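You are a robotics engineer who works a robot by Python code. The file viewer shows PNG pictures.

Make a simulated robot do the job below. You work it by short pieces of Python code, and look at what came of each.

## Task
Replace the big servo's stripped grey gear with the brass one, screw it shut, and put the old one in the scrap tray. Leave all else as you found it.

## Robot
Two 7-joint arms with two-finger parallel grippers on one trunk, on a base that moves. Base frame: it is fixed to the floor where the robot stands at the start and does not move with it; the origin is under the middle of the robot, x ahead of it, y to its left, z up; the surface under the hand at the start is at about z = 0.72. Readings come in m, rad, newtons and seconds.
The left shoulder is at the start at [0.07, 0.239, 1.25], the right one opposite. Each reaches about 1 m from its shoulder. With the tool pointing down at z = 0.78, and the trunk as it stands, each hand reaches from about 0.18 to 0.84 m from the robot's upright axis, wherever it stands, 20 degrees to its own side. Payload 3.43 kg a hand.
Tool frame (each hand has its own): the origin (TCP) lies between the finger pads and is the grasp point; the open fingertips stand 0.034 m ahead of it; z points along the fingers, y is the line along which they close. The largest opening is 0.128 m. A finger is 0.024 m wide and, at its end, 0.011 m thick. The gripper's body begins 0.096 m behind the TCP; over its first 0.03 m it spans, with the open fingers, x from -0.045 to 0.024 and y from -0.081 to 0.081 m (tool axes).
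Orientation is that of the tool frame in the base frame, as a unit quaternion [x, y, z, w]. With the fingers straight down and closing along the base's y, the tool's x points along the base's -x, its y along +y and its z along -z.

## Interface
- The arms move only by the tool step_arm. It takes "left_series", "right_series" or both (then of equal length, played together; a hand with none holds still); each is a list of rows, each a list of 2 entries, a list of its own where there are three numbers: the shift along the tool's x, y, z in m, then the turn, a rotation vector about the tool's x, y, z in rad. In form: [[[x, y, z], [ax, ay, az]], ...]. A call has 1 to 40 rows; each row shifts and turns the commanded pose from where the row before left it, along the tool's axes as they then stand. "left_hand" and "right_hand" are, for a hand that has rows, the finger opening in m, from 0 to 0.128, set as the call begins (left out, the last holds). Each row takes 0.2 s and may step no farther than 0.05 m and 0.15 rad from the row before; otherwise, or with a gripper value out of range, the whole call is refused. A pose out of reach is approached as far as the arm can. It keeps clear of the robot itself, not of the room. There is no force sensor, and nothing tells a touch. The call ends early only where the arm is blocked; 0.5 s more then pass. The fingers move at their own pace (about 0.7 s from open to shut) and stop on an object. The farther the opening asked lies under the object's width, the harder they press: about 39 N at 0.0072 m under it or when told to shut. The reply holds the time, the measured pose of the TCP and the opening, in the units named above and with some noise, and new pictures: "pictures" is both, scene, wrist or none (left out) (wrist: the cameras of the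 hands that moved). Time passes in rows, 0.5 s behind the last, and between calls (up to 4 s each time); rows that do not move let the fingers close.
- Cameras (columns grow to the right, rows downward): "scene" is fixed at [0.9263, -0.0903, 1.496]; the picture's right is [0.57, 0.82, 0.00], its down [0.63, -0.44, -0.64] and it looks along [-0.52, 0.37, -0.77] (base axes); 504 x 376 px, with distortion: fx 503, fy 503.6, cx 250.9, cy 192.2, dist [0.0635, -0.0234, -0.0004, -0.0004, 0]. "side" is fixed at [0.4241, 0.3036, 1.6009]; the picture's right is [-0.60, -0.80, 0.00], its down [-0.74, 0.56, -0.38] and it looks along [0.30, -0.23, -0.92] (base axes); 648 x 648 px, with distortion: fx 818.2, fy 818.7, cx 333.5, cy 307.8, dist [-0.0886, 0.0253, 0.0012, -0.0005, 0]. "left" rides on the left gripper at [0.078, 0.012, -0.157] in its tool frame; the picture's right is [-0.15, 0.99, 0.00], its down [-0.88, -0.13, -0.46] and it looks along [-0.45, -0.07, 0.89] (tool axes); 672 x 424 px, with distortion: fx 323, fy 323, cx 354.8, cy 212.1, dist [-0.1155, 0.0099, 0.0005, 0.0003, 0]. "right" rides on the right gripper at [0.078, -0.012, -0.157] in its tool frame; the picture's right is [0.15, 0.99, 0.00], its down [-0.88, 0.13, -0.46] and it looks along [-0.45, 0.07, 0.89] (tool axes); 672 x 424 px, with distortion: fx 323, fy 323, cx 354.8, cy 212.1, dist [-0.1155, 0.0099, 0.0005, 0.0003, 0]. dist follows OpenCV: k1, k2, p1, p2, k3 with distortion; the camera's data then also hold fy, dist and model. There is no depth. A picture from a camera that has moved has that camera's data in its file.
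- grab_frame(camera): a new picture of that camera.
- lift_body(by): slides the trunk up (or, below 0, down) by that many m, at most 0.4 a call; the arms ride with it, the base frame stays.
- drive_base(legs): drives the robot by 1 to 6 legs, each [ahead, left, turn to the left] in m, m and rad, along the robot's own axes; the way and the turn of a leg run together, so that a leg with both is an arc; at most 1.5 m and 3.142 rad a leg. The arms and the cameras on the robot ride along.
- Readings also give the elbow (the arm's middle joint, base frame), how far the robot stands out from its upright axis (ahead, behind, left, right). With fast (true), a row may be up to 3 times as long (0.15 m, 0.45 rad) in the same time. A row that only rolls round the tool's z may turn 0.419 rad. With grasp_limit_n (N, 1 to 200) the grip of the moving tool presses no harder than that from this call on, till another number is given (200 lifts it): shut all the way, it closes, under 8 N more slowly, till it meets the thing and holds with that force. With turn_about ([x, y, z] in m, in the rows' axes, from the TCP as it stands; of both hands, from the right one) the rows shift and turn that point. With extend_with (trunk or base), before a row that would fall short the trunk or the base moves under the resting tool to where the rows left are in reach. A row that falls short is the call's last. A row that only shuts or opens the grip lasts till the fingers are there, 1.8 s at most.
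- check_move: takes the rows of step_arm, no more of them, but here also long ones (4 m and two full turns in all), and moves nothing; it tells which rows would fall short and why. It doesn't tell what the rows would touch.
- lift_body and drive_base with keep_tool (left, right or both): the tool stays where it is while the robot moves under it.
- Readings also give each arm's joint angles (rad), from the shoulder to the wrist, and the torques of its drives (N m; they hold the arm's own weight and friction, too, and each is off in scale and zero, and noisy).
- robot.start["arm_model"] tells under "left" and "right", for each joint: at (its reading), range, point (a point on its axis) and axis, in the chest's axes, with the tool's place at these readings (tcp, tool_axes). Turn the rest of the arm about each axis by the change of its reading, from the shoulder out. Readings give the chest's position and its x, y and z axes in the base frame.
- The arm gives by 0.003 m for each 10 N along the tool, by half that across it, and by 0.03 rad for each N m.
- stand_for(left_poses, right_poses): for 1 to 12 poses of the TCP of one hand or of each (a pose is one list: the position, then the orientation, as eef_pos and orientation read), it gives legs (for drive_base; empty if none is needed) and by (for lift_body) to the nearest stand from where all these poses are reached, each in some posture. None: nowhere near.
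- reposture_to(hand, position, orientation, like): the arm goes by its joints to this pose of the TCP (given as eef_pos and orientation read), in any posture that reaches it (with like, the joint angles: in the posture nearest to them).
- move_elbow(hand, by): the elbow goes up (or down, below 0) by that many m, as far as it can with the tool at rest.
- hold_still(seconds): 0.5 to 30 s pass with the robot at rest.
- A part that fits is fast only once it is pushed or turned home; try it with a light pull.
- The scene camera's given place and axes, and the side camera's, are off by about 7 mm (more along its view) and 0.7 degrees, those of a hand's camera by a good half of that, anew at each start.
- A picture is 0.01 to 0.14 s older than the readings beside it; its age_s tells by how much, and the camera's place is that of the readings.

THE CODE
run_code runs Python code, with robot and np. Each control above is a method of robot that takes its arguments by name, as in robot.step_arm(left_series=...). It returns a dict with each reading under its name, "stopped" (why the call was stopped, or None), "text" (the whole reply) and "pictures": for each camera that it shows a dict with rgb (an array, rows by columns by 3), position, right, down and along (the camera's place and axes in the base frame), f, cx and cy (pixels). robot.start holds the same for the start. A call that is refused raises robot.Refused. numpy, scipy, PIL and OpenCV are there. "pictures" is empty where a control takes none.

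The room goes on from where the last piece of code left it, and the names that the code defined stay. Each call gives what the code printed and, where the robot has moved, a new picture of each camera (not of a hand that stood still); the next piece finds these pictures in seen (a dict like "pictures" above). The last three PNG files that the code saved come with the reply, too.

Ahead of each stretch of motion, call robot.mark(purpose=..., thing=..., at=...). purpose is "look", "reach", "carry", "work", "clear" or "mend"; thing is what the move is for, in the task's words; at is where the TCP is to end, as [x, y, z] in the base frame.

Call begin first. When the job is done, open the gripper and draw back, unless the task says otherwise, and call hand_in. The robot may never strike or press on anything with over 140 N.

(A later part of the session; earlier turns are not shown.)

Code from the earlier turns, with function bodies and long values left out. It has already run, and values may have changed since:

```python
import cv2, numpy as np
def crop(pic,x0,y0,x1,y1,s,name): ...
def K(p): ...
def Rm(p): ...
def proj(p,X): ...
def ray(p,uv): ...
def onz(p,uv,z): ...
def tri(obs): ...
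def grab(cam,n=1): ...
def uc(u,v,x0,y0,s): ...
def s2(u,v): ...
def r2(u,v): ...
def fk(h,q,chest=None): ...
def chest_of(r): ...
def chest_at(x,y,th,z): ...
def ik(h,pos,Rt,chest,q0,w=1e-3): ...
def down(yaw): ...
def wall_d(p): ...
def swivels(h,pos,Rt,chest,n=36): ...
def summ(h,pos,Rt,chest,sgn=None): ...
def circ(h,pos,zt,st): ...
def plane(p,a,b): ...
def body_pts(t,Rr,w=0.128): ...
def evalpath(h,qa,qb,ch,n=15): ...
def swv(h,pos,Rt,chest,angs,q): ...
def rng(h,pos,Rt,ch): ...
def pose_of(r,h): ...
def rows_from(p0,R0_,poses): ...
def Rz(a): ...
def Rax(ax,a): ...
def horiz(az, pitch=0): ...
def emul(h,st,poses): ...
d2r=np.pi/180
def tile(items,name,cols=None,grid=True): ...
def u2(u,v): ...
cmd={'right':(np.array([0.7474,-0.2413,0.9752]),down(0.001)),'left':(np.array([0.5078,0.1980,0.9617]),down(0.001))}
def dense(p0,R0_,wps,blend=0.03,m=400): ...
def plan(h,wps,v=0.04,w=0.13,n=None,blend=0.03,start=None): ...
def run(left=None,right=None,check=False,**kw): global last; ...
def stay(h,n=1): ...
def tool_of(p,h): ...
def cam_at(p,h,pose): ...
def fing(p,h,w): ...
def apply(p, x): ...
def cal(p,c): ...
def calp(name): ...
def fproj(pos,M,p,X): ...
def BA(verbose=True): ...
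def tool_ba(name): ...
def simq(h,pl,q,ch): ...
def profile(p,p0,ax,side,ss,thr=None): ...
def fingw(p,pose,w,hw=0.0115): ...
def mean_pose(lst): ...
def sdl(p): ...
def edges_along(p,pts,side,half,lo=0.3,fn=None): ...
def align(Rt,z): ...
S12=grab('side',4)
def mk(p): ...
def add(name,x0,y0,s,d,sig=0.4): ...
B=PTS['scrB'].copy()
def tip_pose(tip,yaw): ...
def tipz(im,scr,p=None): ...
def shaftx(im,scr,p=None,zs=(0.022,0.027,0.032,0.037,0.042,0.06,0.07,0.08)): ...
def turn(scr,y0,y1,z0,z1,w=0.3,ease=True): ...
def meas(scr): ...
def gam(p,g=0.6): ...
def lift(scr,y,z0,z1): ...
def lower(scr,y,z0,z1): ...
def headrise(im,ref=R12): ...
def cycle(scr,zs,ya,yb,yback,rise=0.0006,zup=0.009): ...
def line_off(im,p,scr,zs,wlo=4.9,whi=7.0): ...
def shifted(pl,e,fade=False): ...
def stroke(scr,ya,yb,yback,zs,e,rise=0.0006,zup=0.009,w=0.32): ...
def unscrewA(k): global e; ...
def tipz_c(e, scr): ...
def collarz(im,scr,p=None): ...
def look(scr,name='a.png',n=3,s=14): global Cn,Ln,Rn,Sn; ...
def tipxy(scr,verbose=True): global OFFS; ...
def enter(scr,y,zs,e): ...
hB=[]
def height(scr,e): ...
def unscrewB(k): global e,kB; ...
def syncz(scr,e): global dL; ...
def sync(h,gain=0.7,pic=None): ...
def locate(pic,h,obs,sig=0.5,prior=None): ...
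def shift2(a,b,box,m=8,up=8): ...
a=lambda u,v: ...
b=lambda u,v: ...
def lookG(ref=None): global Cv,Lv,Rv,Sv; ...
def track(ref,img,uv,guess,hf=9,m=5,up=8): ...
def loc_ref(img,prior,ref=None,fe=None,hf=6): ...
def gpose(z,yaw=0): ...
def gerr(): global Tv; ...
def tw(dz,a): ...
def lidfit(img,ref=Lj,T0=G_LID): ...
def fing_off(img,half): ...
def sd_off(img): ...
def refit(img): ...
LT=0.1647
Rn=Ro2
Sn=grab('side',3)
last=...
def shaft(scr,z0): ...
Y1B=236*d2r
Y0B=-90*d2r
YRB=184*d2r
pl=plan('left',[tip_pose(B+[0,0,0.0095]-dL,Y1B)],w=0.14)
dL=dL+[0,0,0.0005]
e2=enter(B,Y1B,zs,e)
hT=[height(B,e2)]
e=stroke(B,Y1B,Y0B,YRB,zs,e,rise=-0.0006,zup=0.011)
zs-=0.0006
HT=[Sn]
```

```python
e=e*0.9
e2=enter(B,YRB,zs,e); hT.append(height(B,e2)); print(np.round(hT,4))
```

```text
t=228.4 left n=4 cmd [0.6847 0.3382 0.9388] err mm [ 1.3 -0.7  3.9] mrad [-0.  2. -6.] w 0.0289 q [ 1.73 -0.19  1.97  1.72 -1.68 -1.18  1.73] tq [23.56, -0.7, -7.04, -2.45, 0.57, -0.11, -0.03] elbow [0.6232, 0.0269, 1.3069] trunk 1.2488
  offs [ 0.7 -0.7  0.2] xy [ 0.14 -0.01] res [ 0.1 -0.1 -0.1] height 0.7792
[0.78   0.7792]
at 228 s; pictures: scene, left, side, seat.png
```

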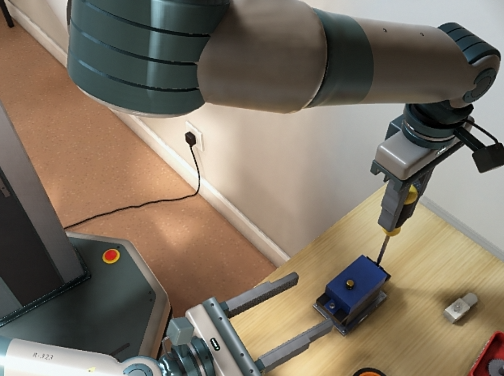

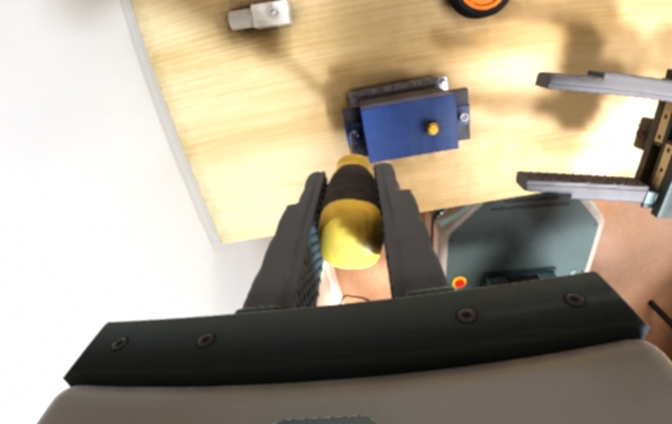

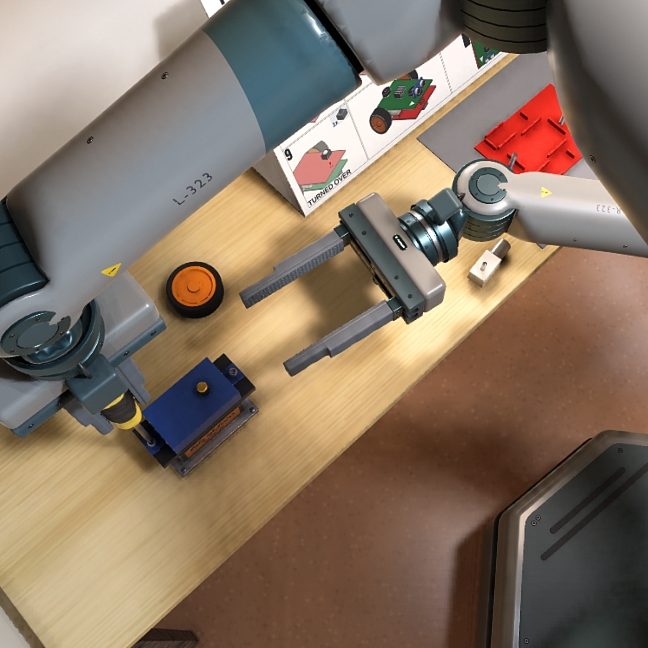

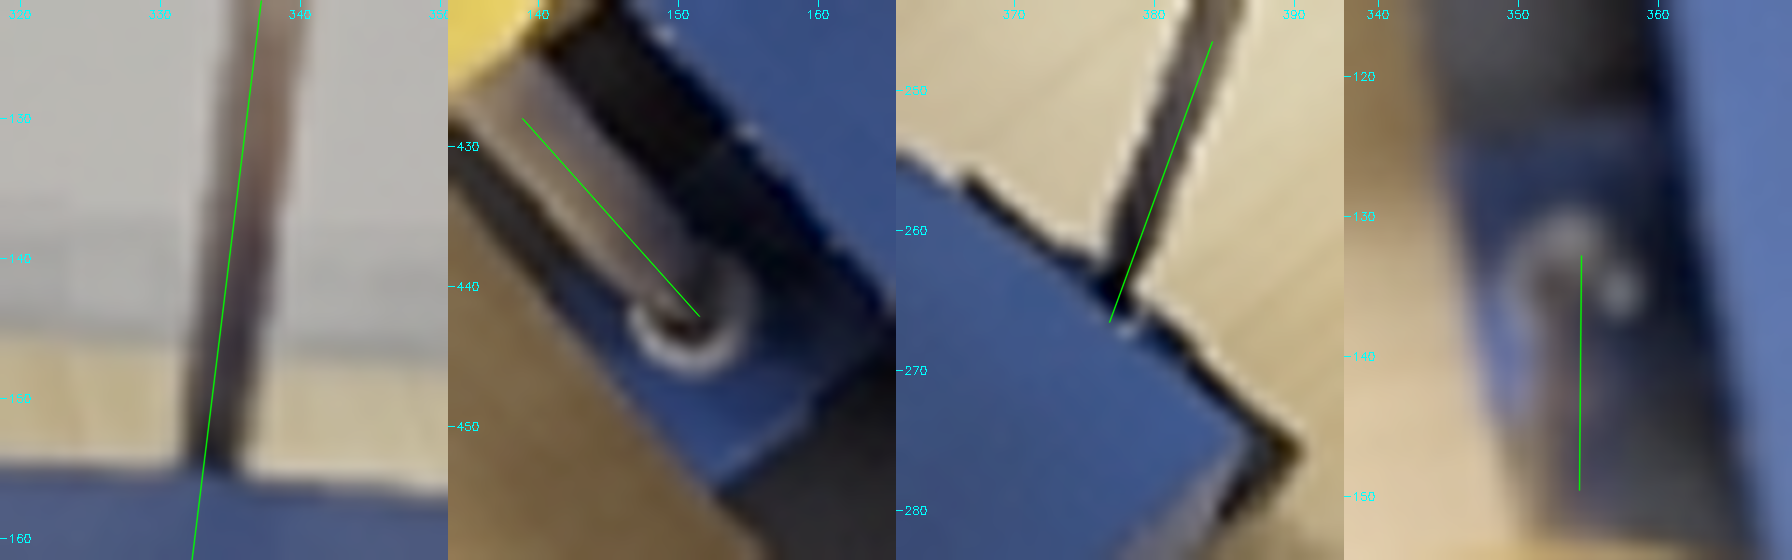

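```python
def tighten(scr,yr,y0,k,hT,HT):
    global e,zs,e2
    for i in range(k):
        e=stroke(scr,yr,y0,yr,zs,e,rise=-0.000525,zup=0.0115); zs-=0.000525; HT.append((Sn,Rn))
        syncz(scr,e); e=e*0.9
        if np.linalg.norm(e)>0.0035: print('far off'); return False
        e2=enter(scr,yr,zs,e); hT.append(height(scr,e2)); print(np.round(hT,4))
        if np.linalg.norm(e2)>0.001 or not(0.0002<hT[-2]-hT[-1]<0.0009): print('check'); return False
    return True
HT=[(HT[0],None)]
print(tighten(B,YRB,Y0B,3,hT,HT))
```

```text
t=235.5 left n=32 cmd [0.6853 0.3366 0.9498] err mm [ 1.  -1.4  0.9] mrad [  4.  -2. -10.] w 0.0289 q [ 1.72 -0.21  1.94  1.73 -1.66 -1.21  1.72] tq [25.69, -0.06, -9.1, -1.64, 0.12, -0.12, 0.03] elbow [0.6192, 0.0214, 1.3044] trunk 1.2528
  offs [ 1.4  -0.95 -3.85] xy [ 0.79 -1.9 ] res [ 0.8 -1.7 -1.8] height 0.7876
  z drift -0.3
t=236.6 left n=4 cmd [0.6846 0.3383 0.9386] err mm [ 1.6 -1.8  3.8] mrad [  8.   2. -10.] w 0.0289 q [ 1.7  -0.21  1.95  1.73 -1.65 -1.2   1.72] tq [24.15, -1.51, -7.61, -1.68, 0.58, -0.36, -0.08] elbow [0.6243, 0.0236, 1.2985] trunk 1.2529
  offs [ 0.45 -0.9   0.6 ] xy [-0.07 -0.3 ] res [-0.  0.  0.] height 0.7788
[0.78   0.7792 0.7788]
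t=243.9 left n=32 cmd [0.6853 0.3366 0.9496] err mm [ 1.4 -0.7  0.8] mrad [  2.   2. -12.] w 0.0289 q [ 1.71 -0.21  1.93  1.73 -1.66 -1.22  1.72] tq [26.83, -0.51, -9.63, -2.61, 0.18, -0.15, 0.02] elbow [0.6203, 0.0193, 1.3015] trunk 1.2516
  offs [ 1.45 -0.65  2.25] xy [ 0.9  -1.73] res [-0.1  0.1  0.1] height 0.7883
  z drift 1.0
t=245.3 left n=4 cmd [0.6845 0.3381 0.9371] err mm [ 1.6 -1.8  5.6] mrad [-0.  6. -4.] w 0.0289 q [ 1.7  -0.2   1.93  1.72 -1.65 -1.22  1.73] tq [23.63, -0.6, -7.35, -2.11, 0.34, -0.09, 0.0] elbow [0.6227, 0.0225, 1.2936] trunk 1.2507
  offs [ 0.65 -0.6   0.3 ] xy [ 0.14 -0.  ] res [ 0. -0. -0.] height 0.7782
[0.78   0.7792 0.7788 0.7782]
t=252.2 left n=32 cmd [0.6853 0.3366 0.9481] err mm [ 0.9 -1.1  3. ] mrad [  4.  -2. -10.] w 0.0289 q [ 1.71 -0.22  1.92  1.74 -1.65 -1.23  1.72] tq [26.27, -0.73, -9.45, -2.24, 0.29, -0.01, 0.08] elbow [0.6212, 0.0181, 1.3001] trunk 1.2495
  offs [ 1.35 -0.3   1.3 ] xy [ 0.84 -0.82] res [-0.   0.1  0.1] height 0.7879
  z drift 1.1
t=253.3 left n=4 cmd [0.6845 0.3373 0.9355] err mm [-0.4 -1.2  6. ] mrad [  6.  -2. -10.] w 0.0289 q [ 1.69 -0.21  1.92  1.73 -1.64 -1.22  1.71] tq [24.25, -0.19, -6.97, -1.49, 0.31, -0.16, -0.03] elbow [0.6191, 0.0186, 1.2903] trunk 1.2497
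  offs [ 0.2  -1.2   0.55] xy [-0.34 -0.34] res [ 0. -0. -0.] height 0.7774
[0.78   0.7792 0.7788 0.7782 0.7774]
True
at 253 s; pictures: scene, side, a.png, seat.png
```

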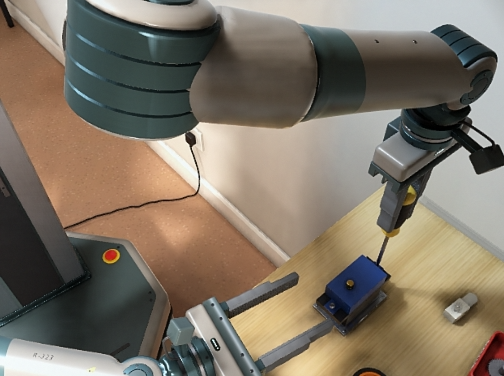

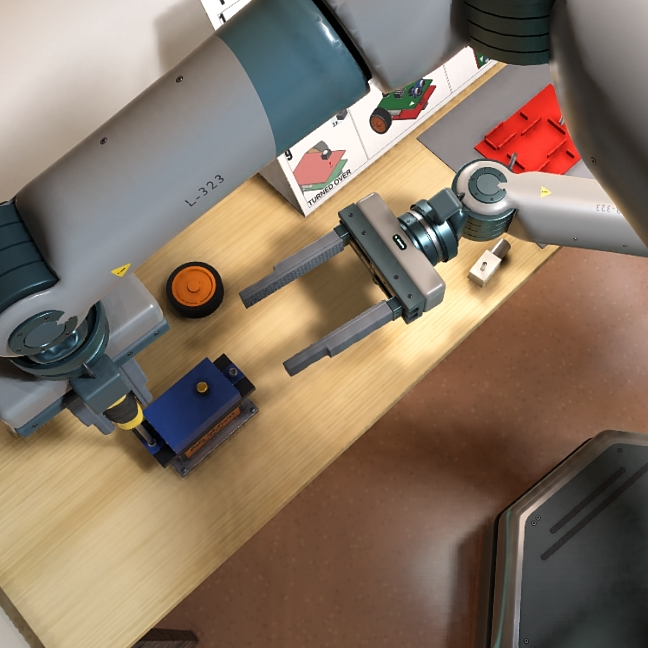

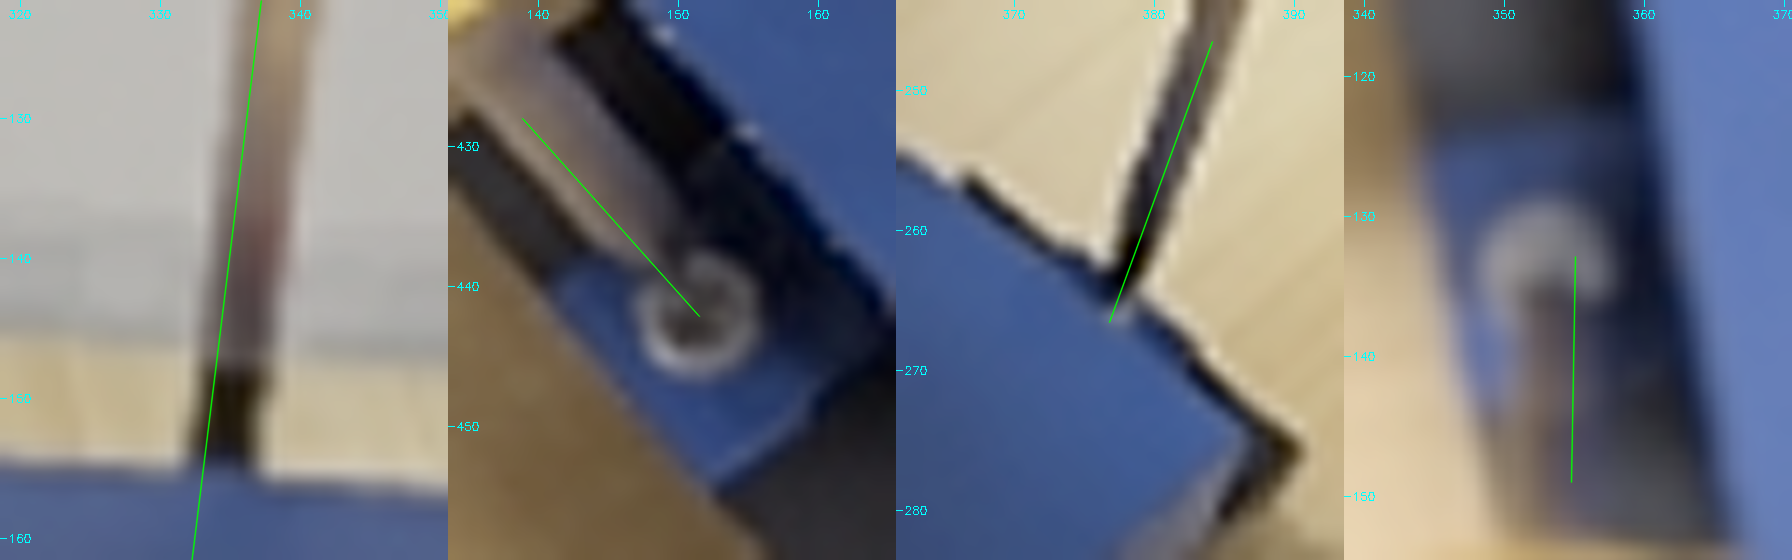

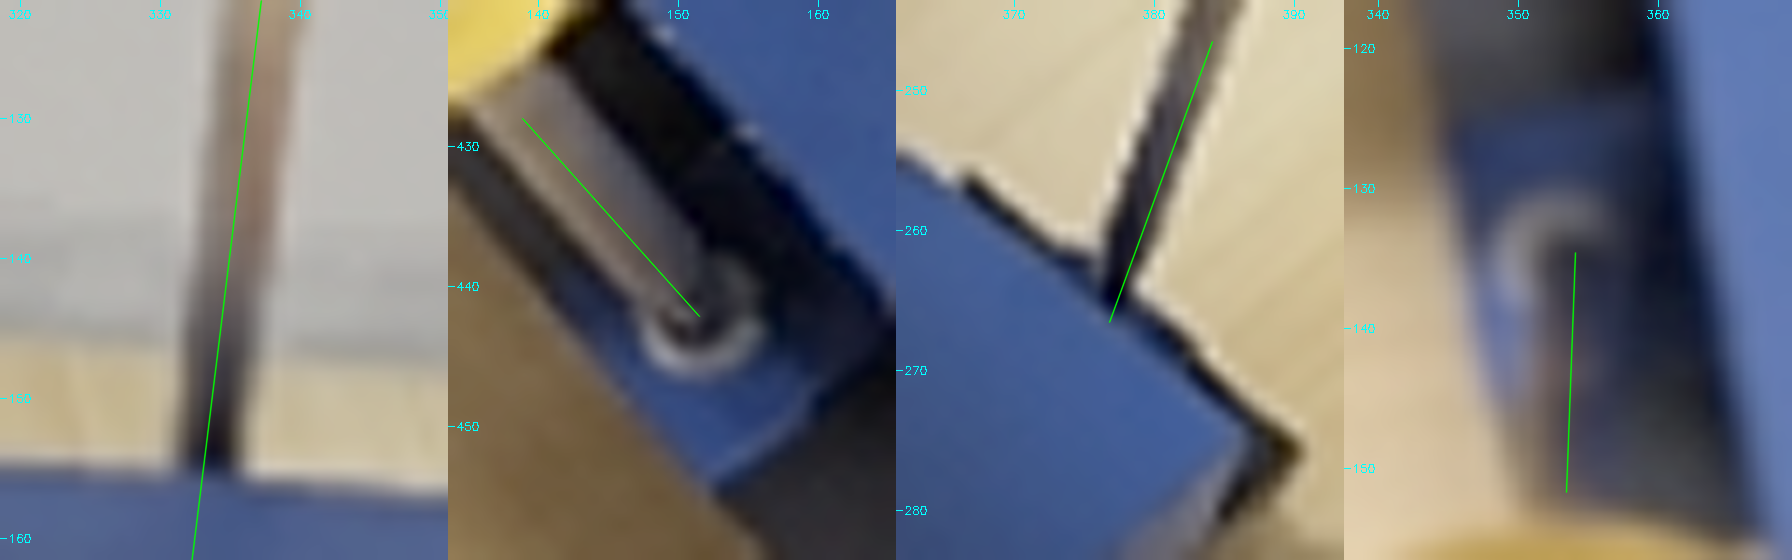

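```python
r=robot.grab_frame(camera='left'); print([k for k in r.keys()])
def tq7(n=8):
    v=[];w=[]
    for i in range(n):
        r=robot.grab_frame(camera='left')
        if 'left_joint torques' not in r: return None
        v.append(r['left_joint torques'][6]); w.append(r['left_width'])
    return round(float(np.mean(v)),3),round(float(np.std(v)),3),round(float(np.mean(w)),4)
print(tq7())
yc=YRB
def nudge(scr,dy,w=0.3):
    global yc,zs,e
    dz=-0.0007*abs(dy)/(2*np.pi)
    pl=shifted(turn(scr,yc,yc-dy,zs,zs+dz,w=w),e*0.8); e=e*0.8
    run(left=pl); yc-=dy; zs+=dz; look(scr,n=2); tipxy(scr); print('   yaw',round(yc/d2r),'tq',tq7())
Lref=Ln
nudge(B,90*d2r)
```

```text
['stopped', 'text', 'taken', 'pictures']
None
t=255.2 left n=7 cmd [0.6847 0.3372 0.9353] err mm [-0.2 -0.6  6. ] mrad [-1.  1. -9.] w 0.0289 q [ 1.73 -0.19  1.98  1.72 -1.67 -1.18  0.15] tq [23.23, -0.25, -7.2, -1.76, 0.04, 0.16, -0.02] elbow [0.6212, 0.0243, 1.3036] trunk 1.2491
  offs [ 0.1  -1.1   0.35] xy [-0.41 -0.1 ] res [-0.  0.  0.] height 0.7775
   yaw 94 tq None
at 255 s; pictures: scene, left, side, a.png
```

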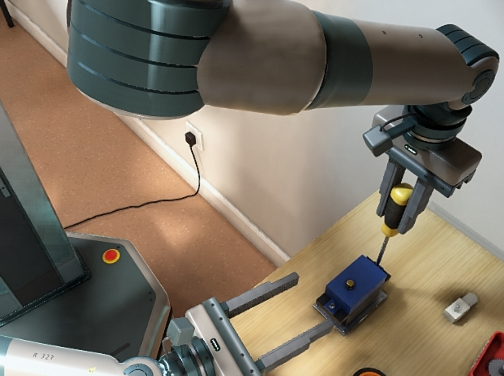

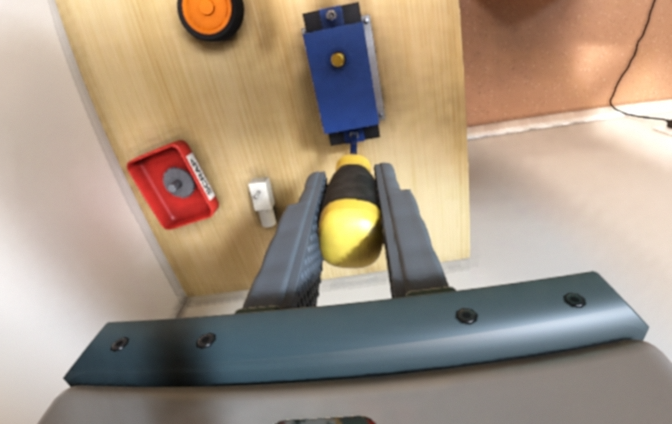

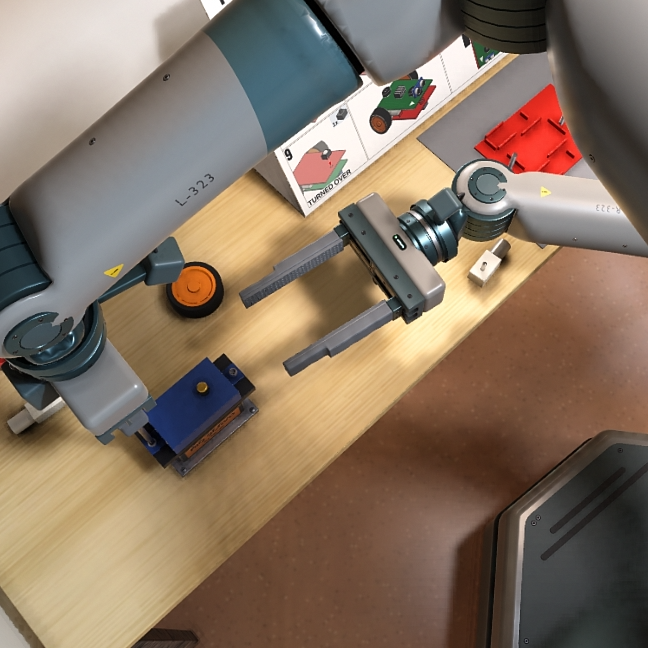

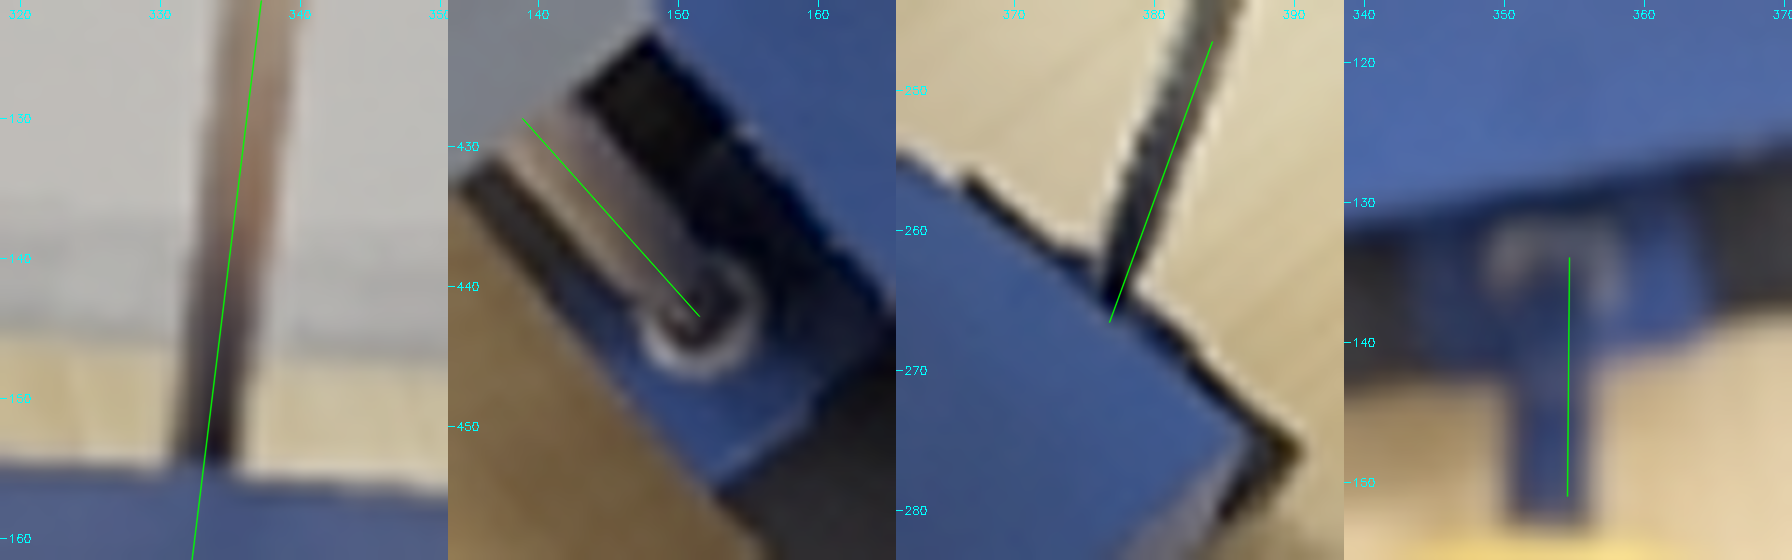

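```python
def tq7(): return last['left_joint torques'][6]
nudge(B,92*d2r)
if abs(tq7())<0.13 and last['left_width']<0.0293: nudge(B,46*d2r)
if abs(tq7())<0.13 and last['left_width']<0.0293: nudge(B,46*d2r)
```

```text
t=257.2 left n=7 cmd [0.6848 0.3371 0.9351] err mm [-0.5 -0.8  6. ] mrad [ 2.  2. -5.] w 0.0289 q [ 1.76 -0.18  2.02  1.72 -1.7  -1.13 -1.44] tq [23.79, -0.81, -7.32, -2.82, 0.52, 0.36, 0.0] elbow [0.6173, 0.0324, 1.3206] trunk 1.2516
  offs [ 0.2  -0.95  0.3 ] xy [-0.29 -0.02] res [-0.  0.  0.] height 0.7769
   yaw 2 tq 0.0
t=258.4 left n=4 cmd [0.6849 0.337  0.9351] err mm [ 1.7 -0.7  4.4] mrad [ 0.  6. -7.] w 0.0289 q [ 1.79 -0.16  2.07  1.72 -1.74 -1.09 -2.24] tq [24.73, -1.42, -6.11, -2.44, 0.49, -0.12, -0.01] elbow [0.6194, 0.0407, 1.3291] trunk 1.2496
  offs [ 0.4  -0.8   0.25] xy [-0.11  0.02] res [ 0. -0. -0.] height 0.777
   yaw -44 tq -0.01
t=259.8 left n=4 cmd [0.685  0.3369 0.935 ] err mm [ 0.3 -0.5  4.8] mrad [ 7.  4. -7.] w 0.0289 q [ 1.87 -0.11  2.19  1.72 -1.83 -0.97 -3.01] tq [24.14, -1.82, -4.49, -3.73, 0.44, -0.49, -0.01] elbow [0.6127, 0.0559, 1.3614] trunk 1.2518
  offs [ 0.35 -1.    0.45] xy [-0.18 -0.21] res [ 0. -0. -0.] height 0.777
   yaw -90 tq -0.01
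at 260 s; pictures: scene, left, side, a.png
```

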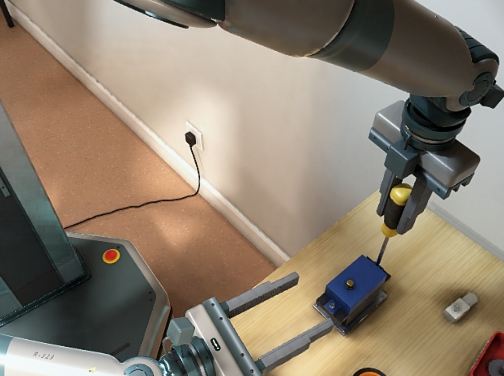

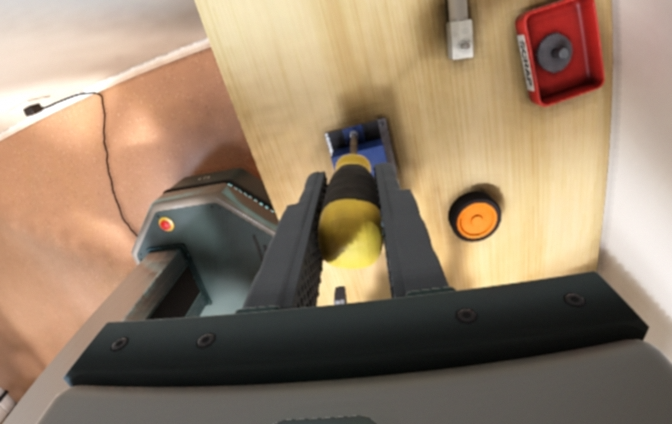

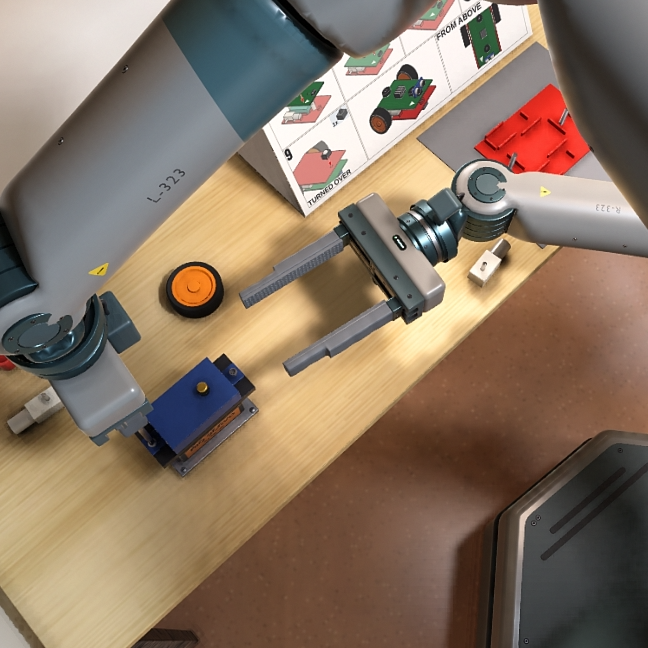

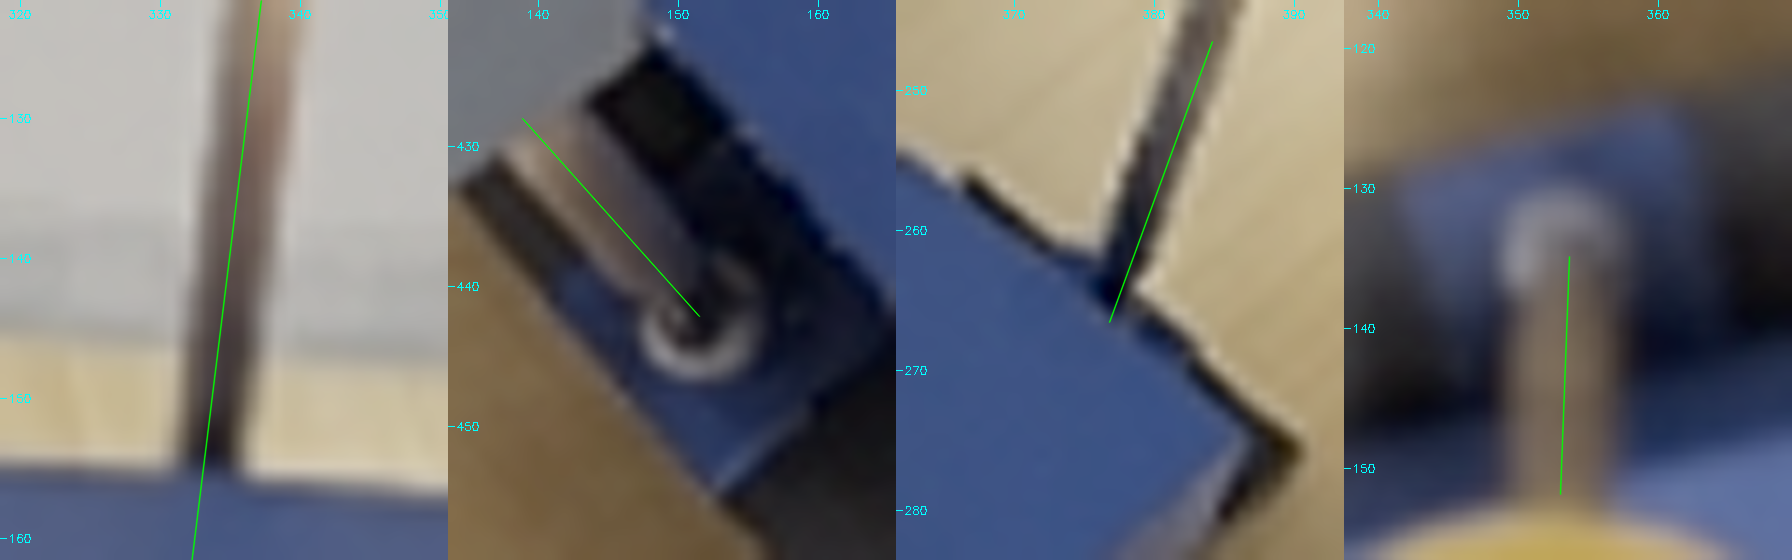

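```python
yr=94*d2r
run(left=shifted(lift(B,yc,zs,zs+0.012),e)+turn(B,yc,yr,zs+0.012,zs+0.012,w=0.41)); yc=yr
look(B); e=tipxy(B); HT.append((Sn,Rn)); syncz(B,e); e=e*0.9
if np.linalg.norm(e)<0.003:
    e2=enter(B,yr,zs,e); hT.append(height(B,e2)); print(np.round(hT,4))
tile([(gam(x),151,441,(9,9),20) for x in [S12]+[h_[0] for h_ in HT]],'heads.png',4)
```

```text
t=262.9 left n=12 cmd [0.6853 0.3366 0.947 ] err mm [ 0.7 -1.   3.9] mrad [ -3.  -3. -10.] w 0.0289 q [ 1.74 -0.2   1.96  1.73 -1.68 -1.19  0.14] tq [26.89, -0.87, -9.0, -1.61, 0.34, -0.21, -0.05] elbow [0.6222, 0.0259, 1.3121] trunk 1.2534
  offs [ 0.85 -0.65  1.55] xy [ 0.39 -0.99] res [-0.1  0.2  0.2] height 0.7882
  z drift 1.4
t=264.0 left n=4 cmd [0.685  0.3375 0.9336] err mm [-0.3 -0.7  6.9] mrad [ 0. -3. -6.] w 0.0289 q [ 1.72 -0.19  1.97  1.72 -1.66 -1.18  0.15] tq [23.04, -1.11, -7.26, -2.19, 0.42, 0.3, 0.05] elbow [0.6204, 0.0293, 1.3047] trunk 1.2524
  offs [ 0.65 -0.75  0.15] xy [0.09 0.01] res [ 0.1 -0.1 -0.1] height 0.7769
[0.78   0.7792 0.7788 0.7782 0.7774 0.7769]
at 264 s; pictures: scene, left, side, a.png, seat.png, heads.png
```

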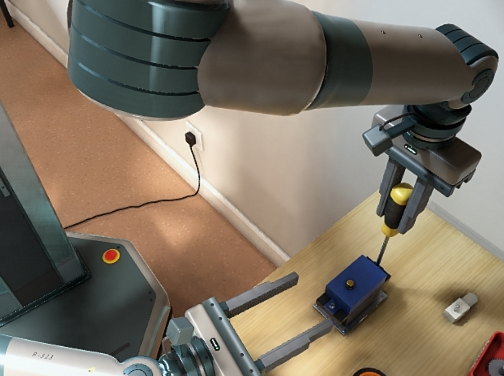

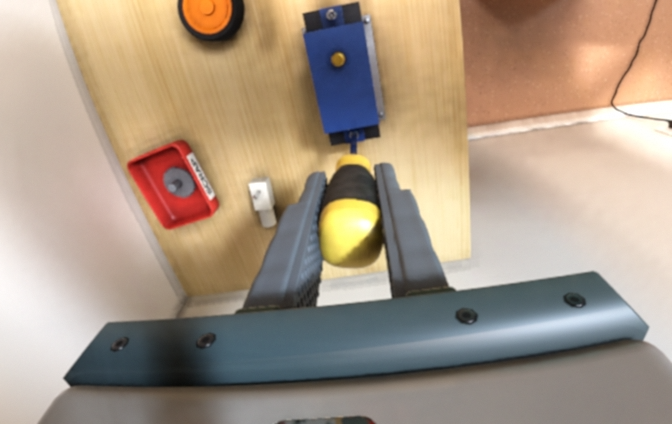

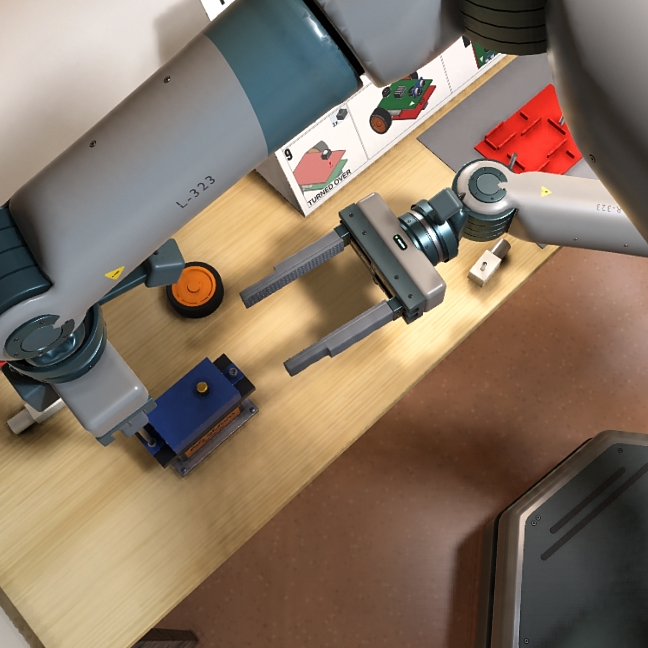

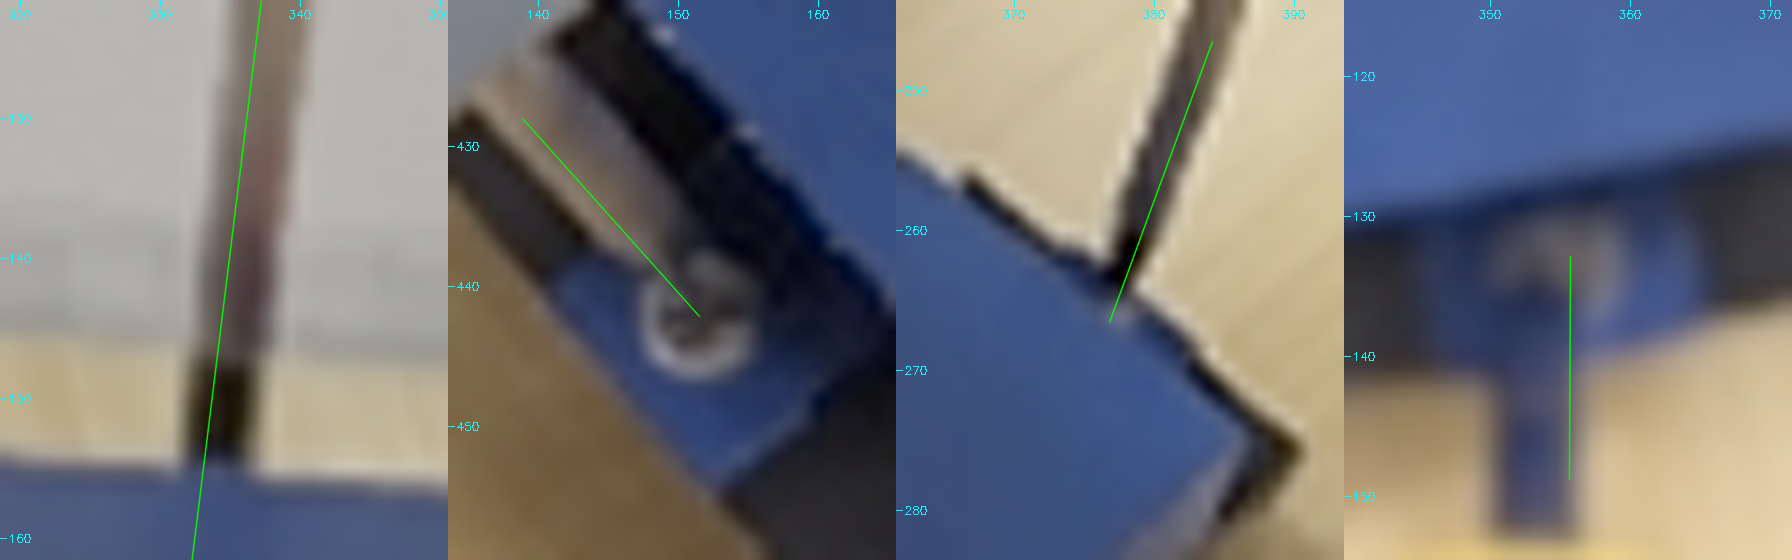

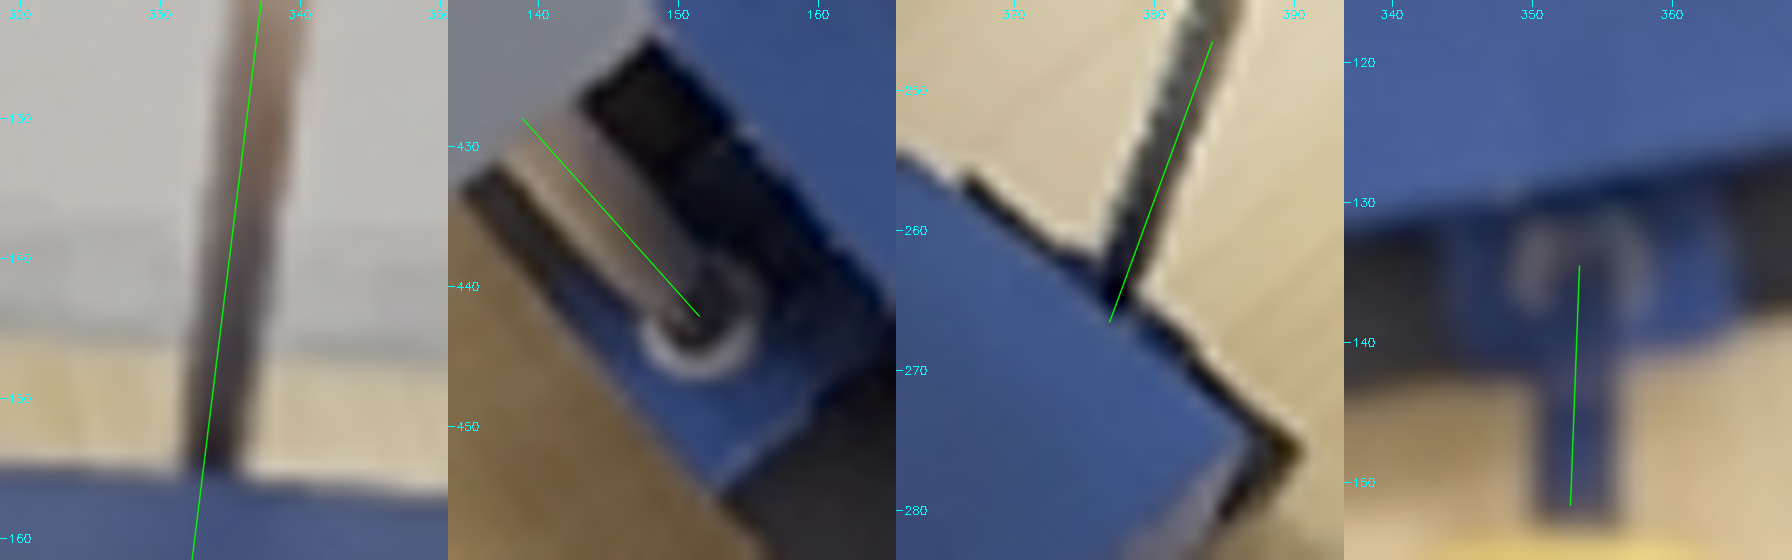

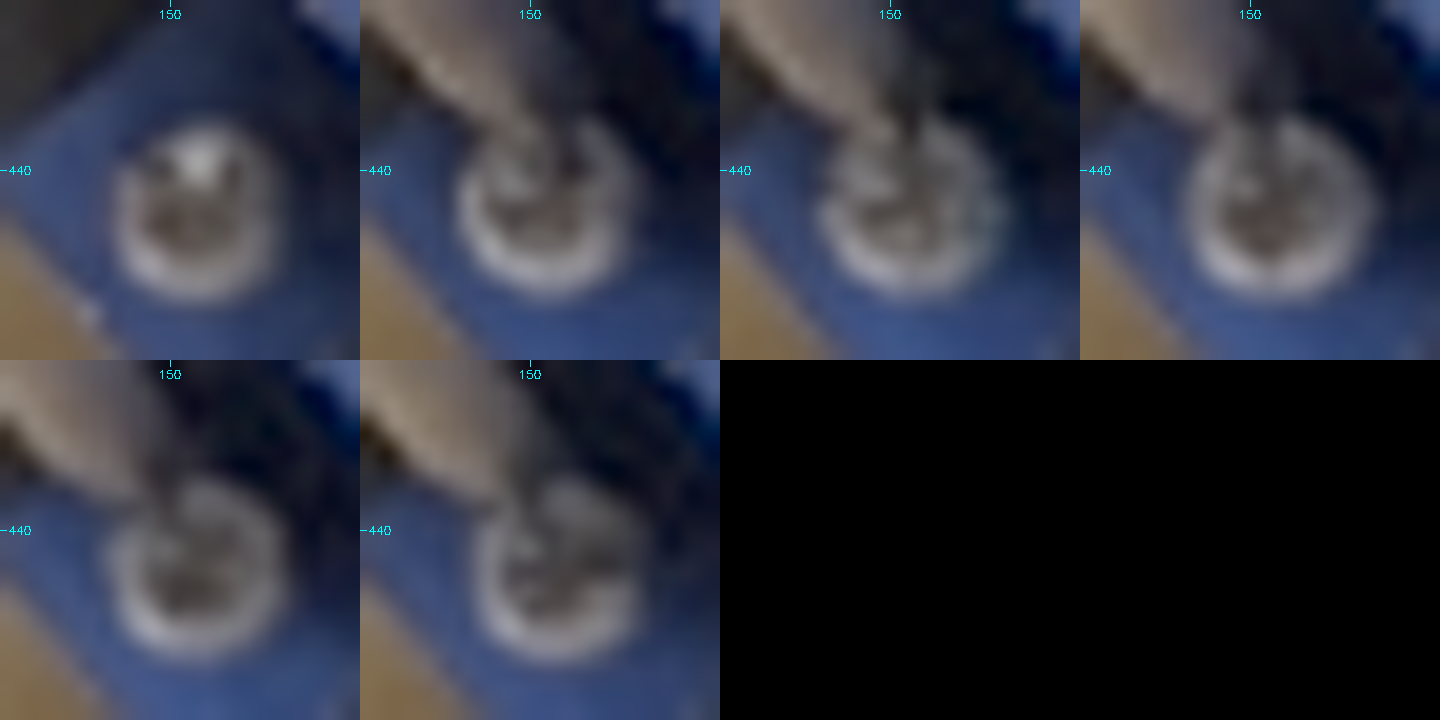

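```python
Lref=Ln
for i in range(3):
    nudge(B,30*d2r,w=0.2)
    print('   handle shift',shift2(Lref,Ln,(322,152,385,205)))
    if abs(tq7())>0.13 or last['left_width']>0.0292: break
```

```text
t=265.2 left n=4 cmd [0.685  0.3373 0.9335] err mm [-0.  -0.5  7. ] mrad [-1.  2.  0.] w 0.0289 q [ 1.74 -0.18  2.    1.72 -1.69 -1.16 -0.36] tq [24.24, -1.21, -6.1, -2.39, 0.5, 0.12, -0.08] elbow [0.6176, 0.0311, 1.3086] trunk 1.2507
  offs [ 0.5 -0.8  0.2] xy [-0.03  0.01] res [ 0.  -0.1 -0.1] height 0.7769
   yaw 64 tq -0.08
   handle shift [-0.125  0.25   0.91 ]
t=266.7 left n=4 cmd [0.6851 0.3372 0.9334] err mm [-0.5 -0.6  7. ] mrad [-2.  1. -5.] w 0.0289 q [ 1.75 -0.18  2.02  1.72 -1.7  -1.13 -0.89] tq [24.08, -0.75, -7.09, -2.46, 0.69, 0.29, -0.09] elbow [0.6192, 0.0327, 1.3166] trunk 1.2529
  offs [ 0.4 -1.   0.3] xy [-0.15 -0.13] res [ 0.  -0.1 -0.1] height 0.7768
   yaw 34 tq -0.09
   handle shift [-0.625  0.375  0.82 ]
t=268.0 left n=4 cmd [0.6851 0.337  0.9334] err mm [ 0.5 -0.5  7.4] mrad [2. 4. 2.] w 0.0289 q [ 1.77 -0.17  2.05  1.72 -1.72 -1.11 -1.4 ] tq [23.86, -1.79, -5.85, -2.56, 0.81, 0.18, -0.18] elbow [0.6169, 0.0358, 1.3217] trunk 1.2529
  offs [ 0.45 -0.95  0.4 ] xy [-0.09 -0.19] res [ 0.  -0.1 -0.1] height 0.7768
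   yaw 4 tq -0.18
   handle shift [-0.75  0.5   0.67]
at 268 s; pictures: scene, left, side, a.png
```

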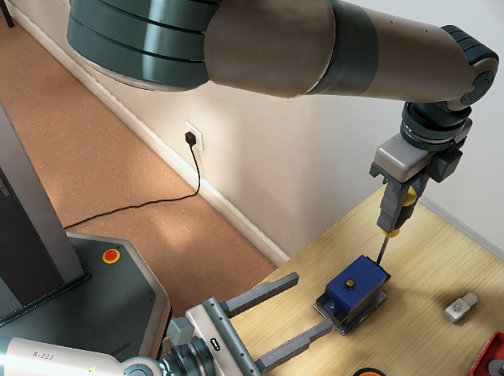

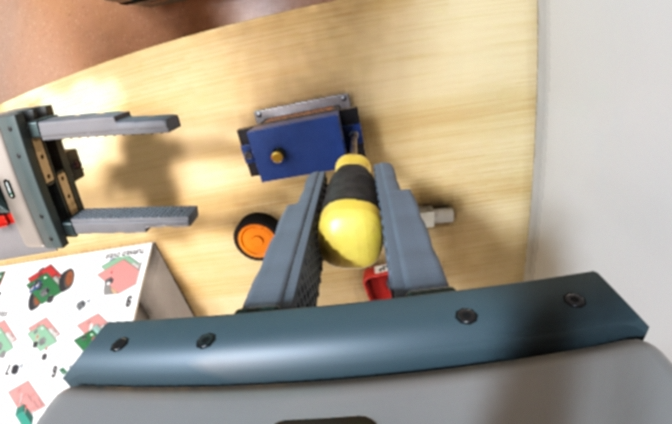

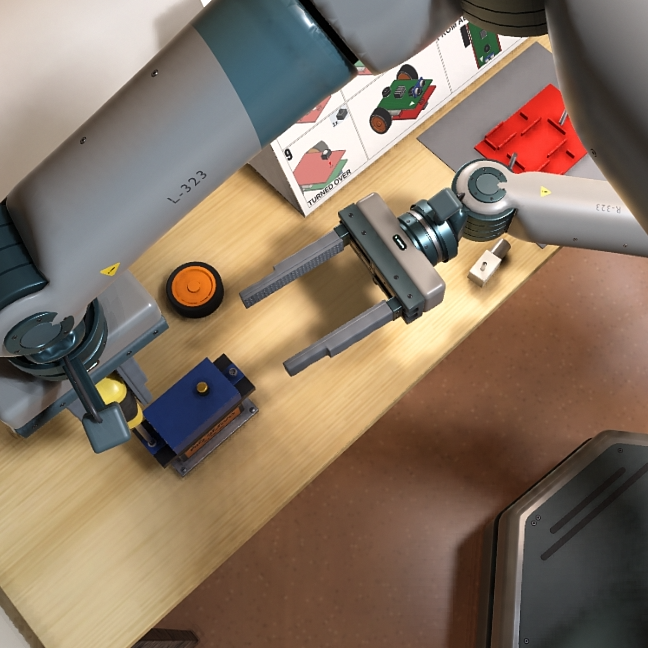

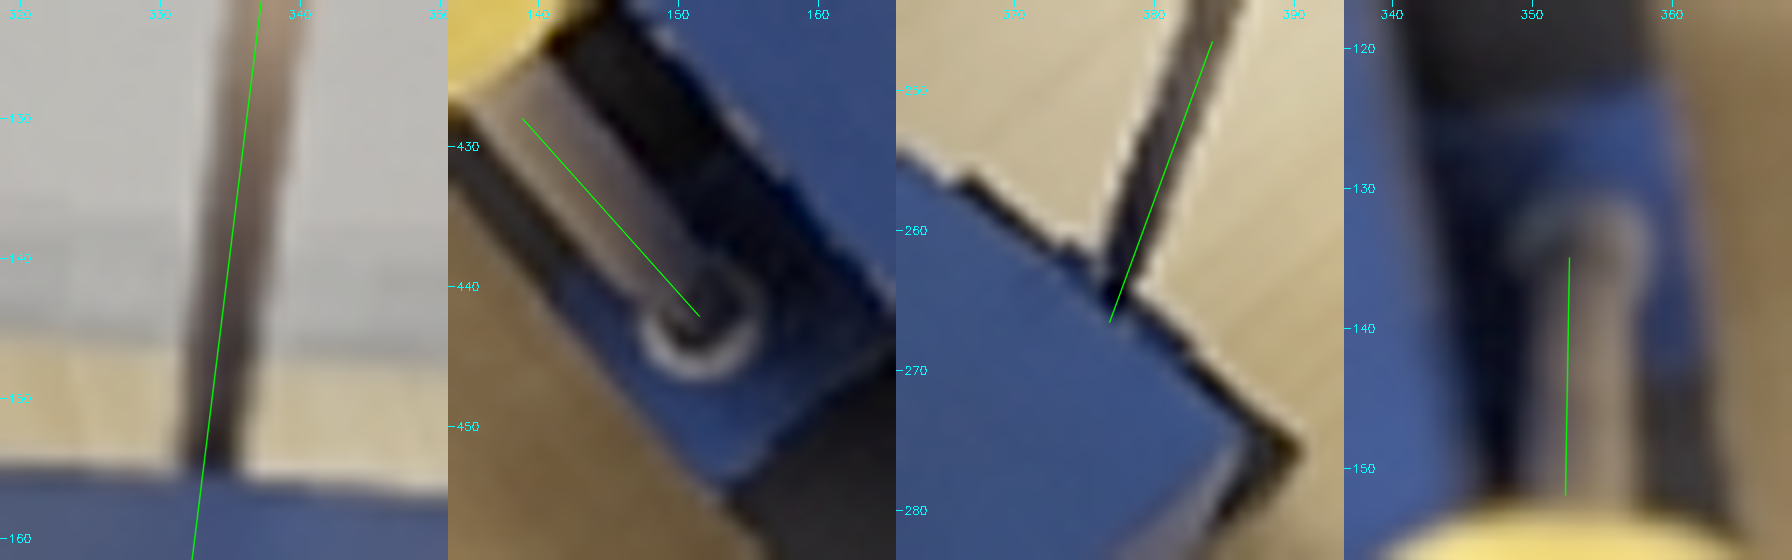

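```python
La_=Ln
nudge(B,15*d2r,w=0.15)
print('   handle shift',shift2(Lref,Ln,(322,152,385,205)))
tile([(gam(x,0.7),352,200,(50,75),5) for x in (Lref,La_,Ln)],'b.png')
```

```text
t=269.1 left n=3 cmd [0.6852 0.337  0.9334] err mm [ 0.2 -0.4  7.4] mrad [ 2.  4. -2.] w 0.0289 q [ 1.78 -0.17  2.05  1.72 -1.72 -1.1  -1.67] tq [24.08, -0.54, -5.79, -3.01, 0.75, 0.16, -0.08] elbow [0.617, 0.0384, 1.3269] trunk 1.2529
  offs [ 0.35 -0.9   0.45] xy [-0.15 -0.16] res [-0.  0.  0.] height 0.7767
   yaw -11 tq -0.08
   handle shift [-1.     0.625  0.63 ]
at 269 s; pictures: scene, left, side, a.png, b.png
```

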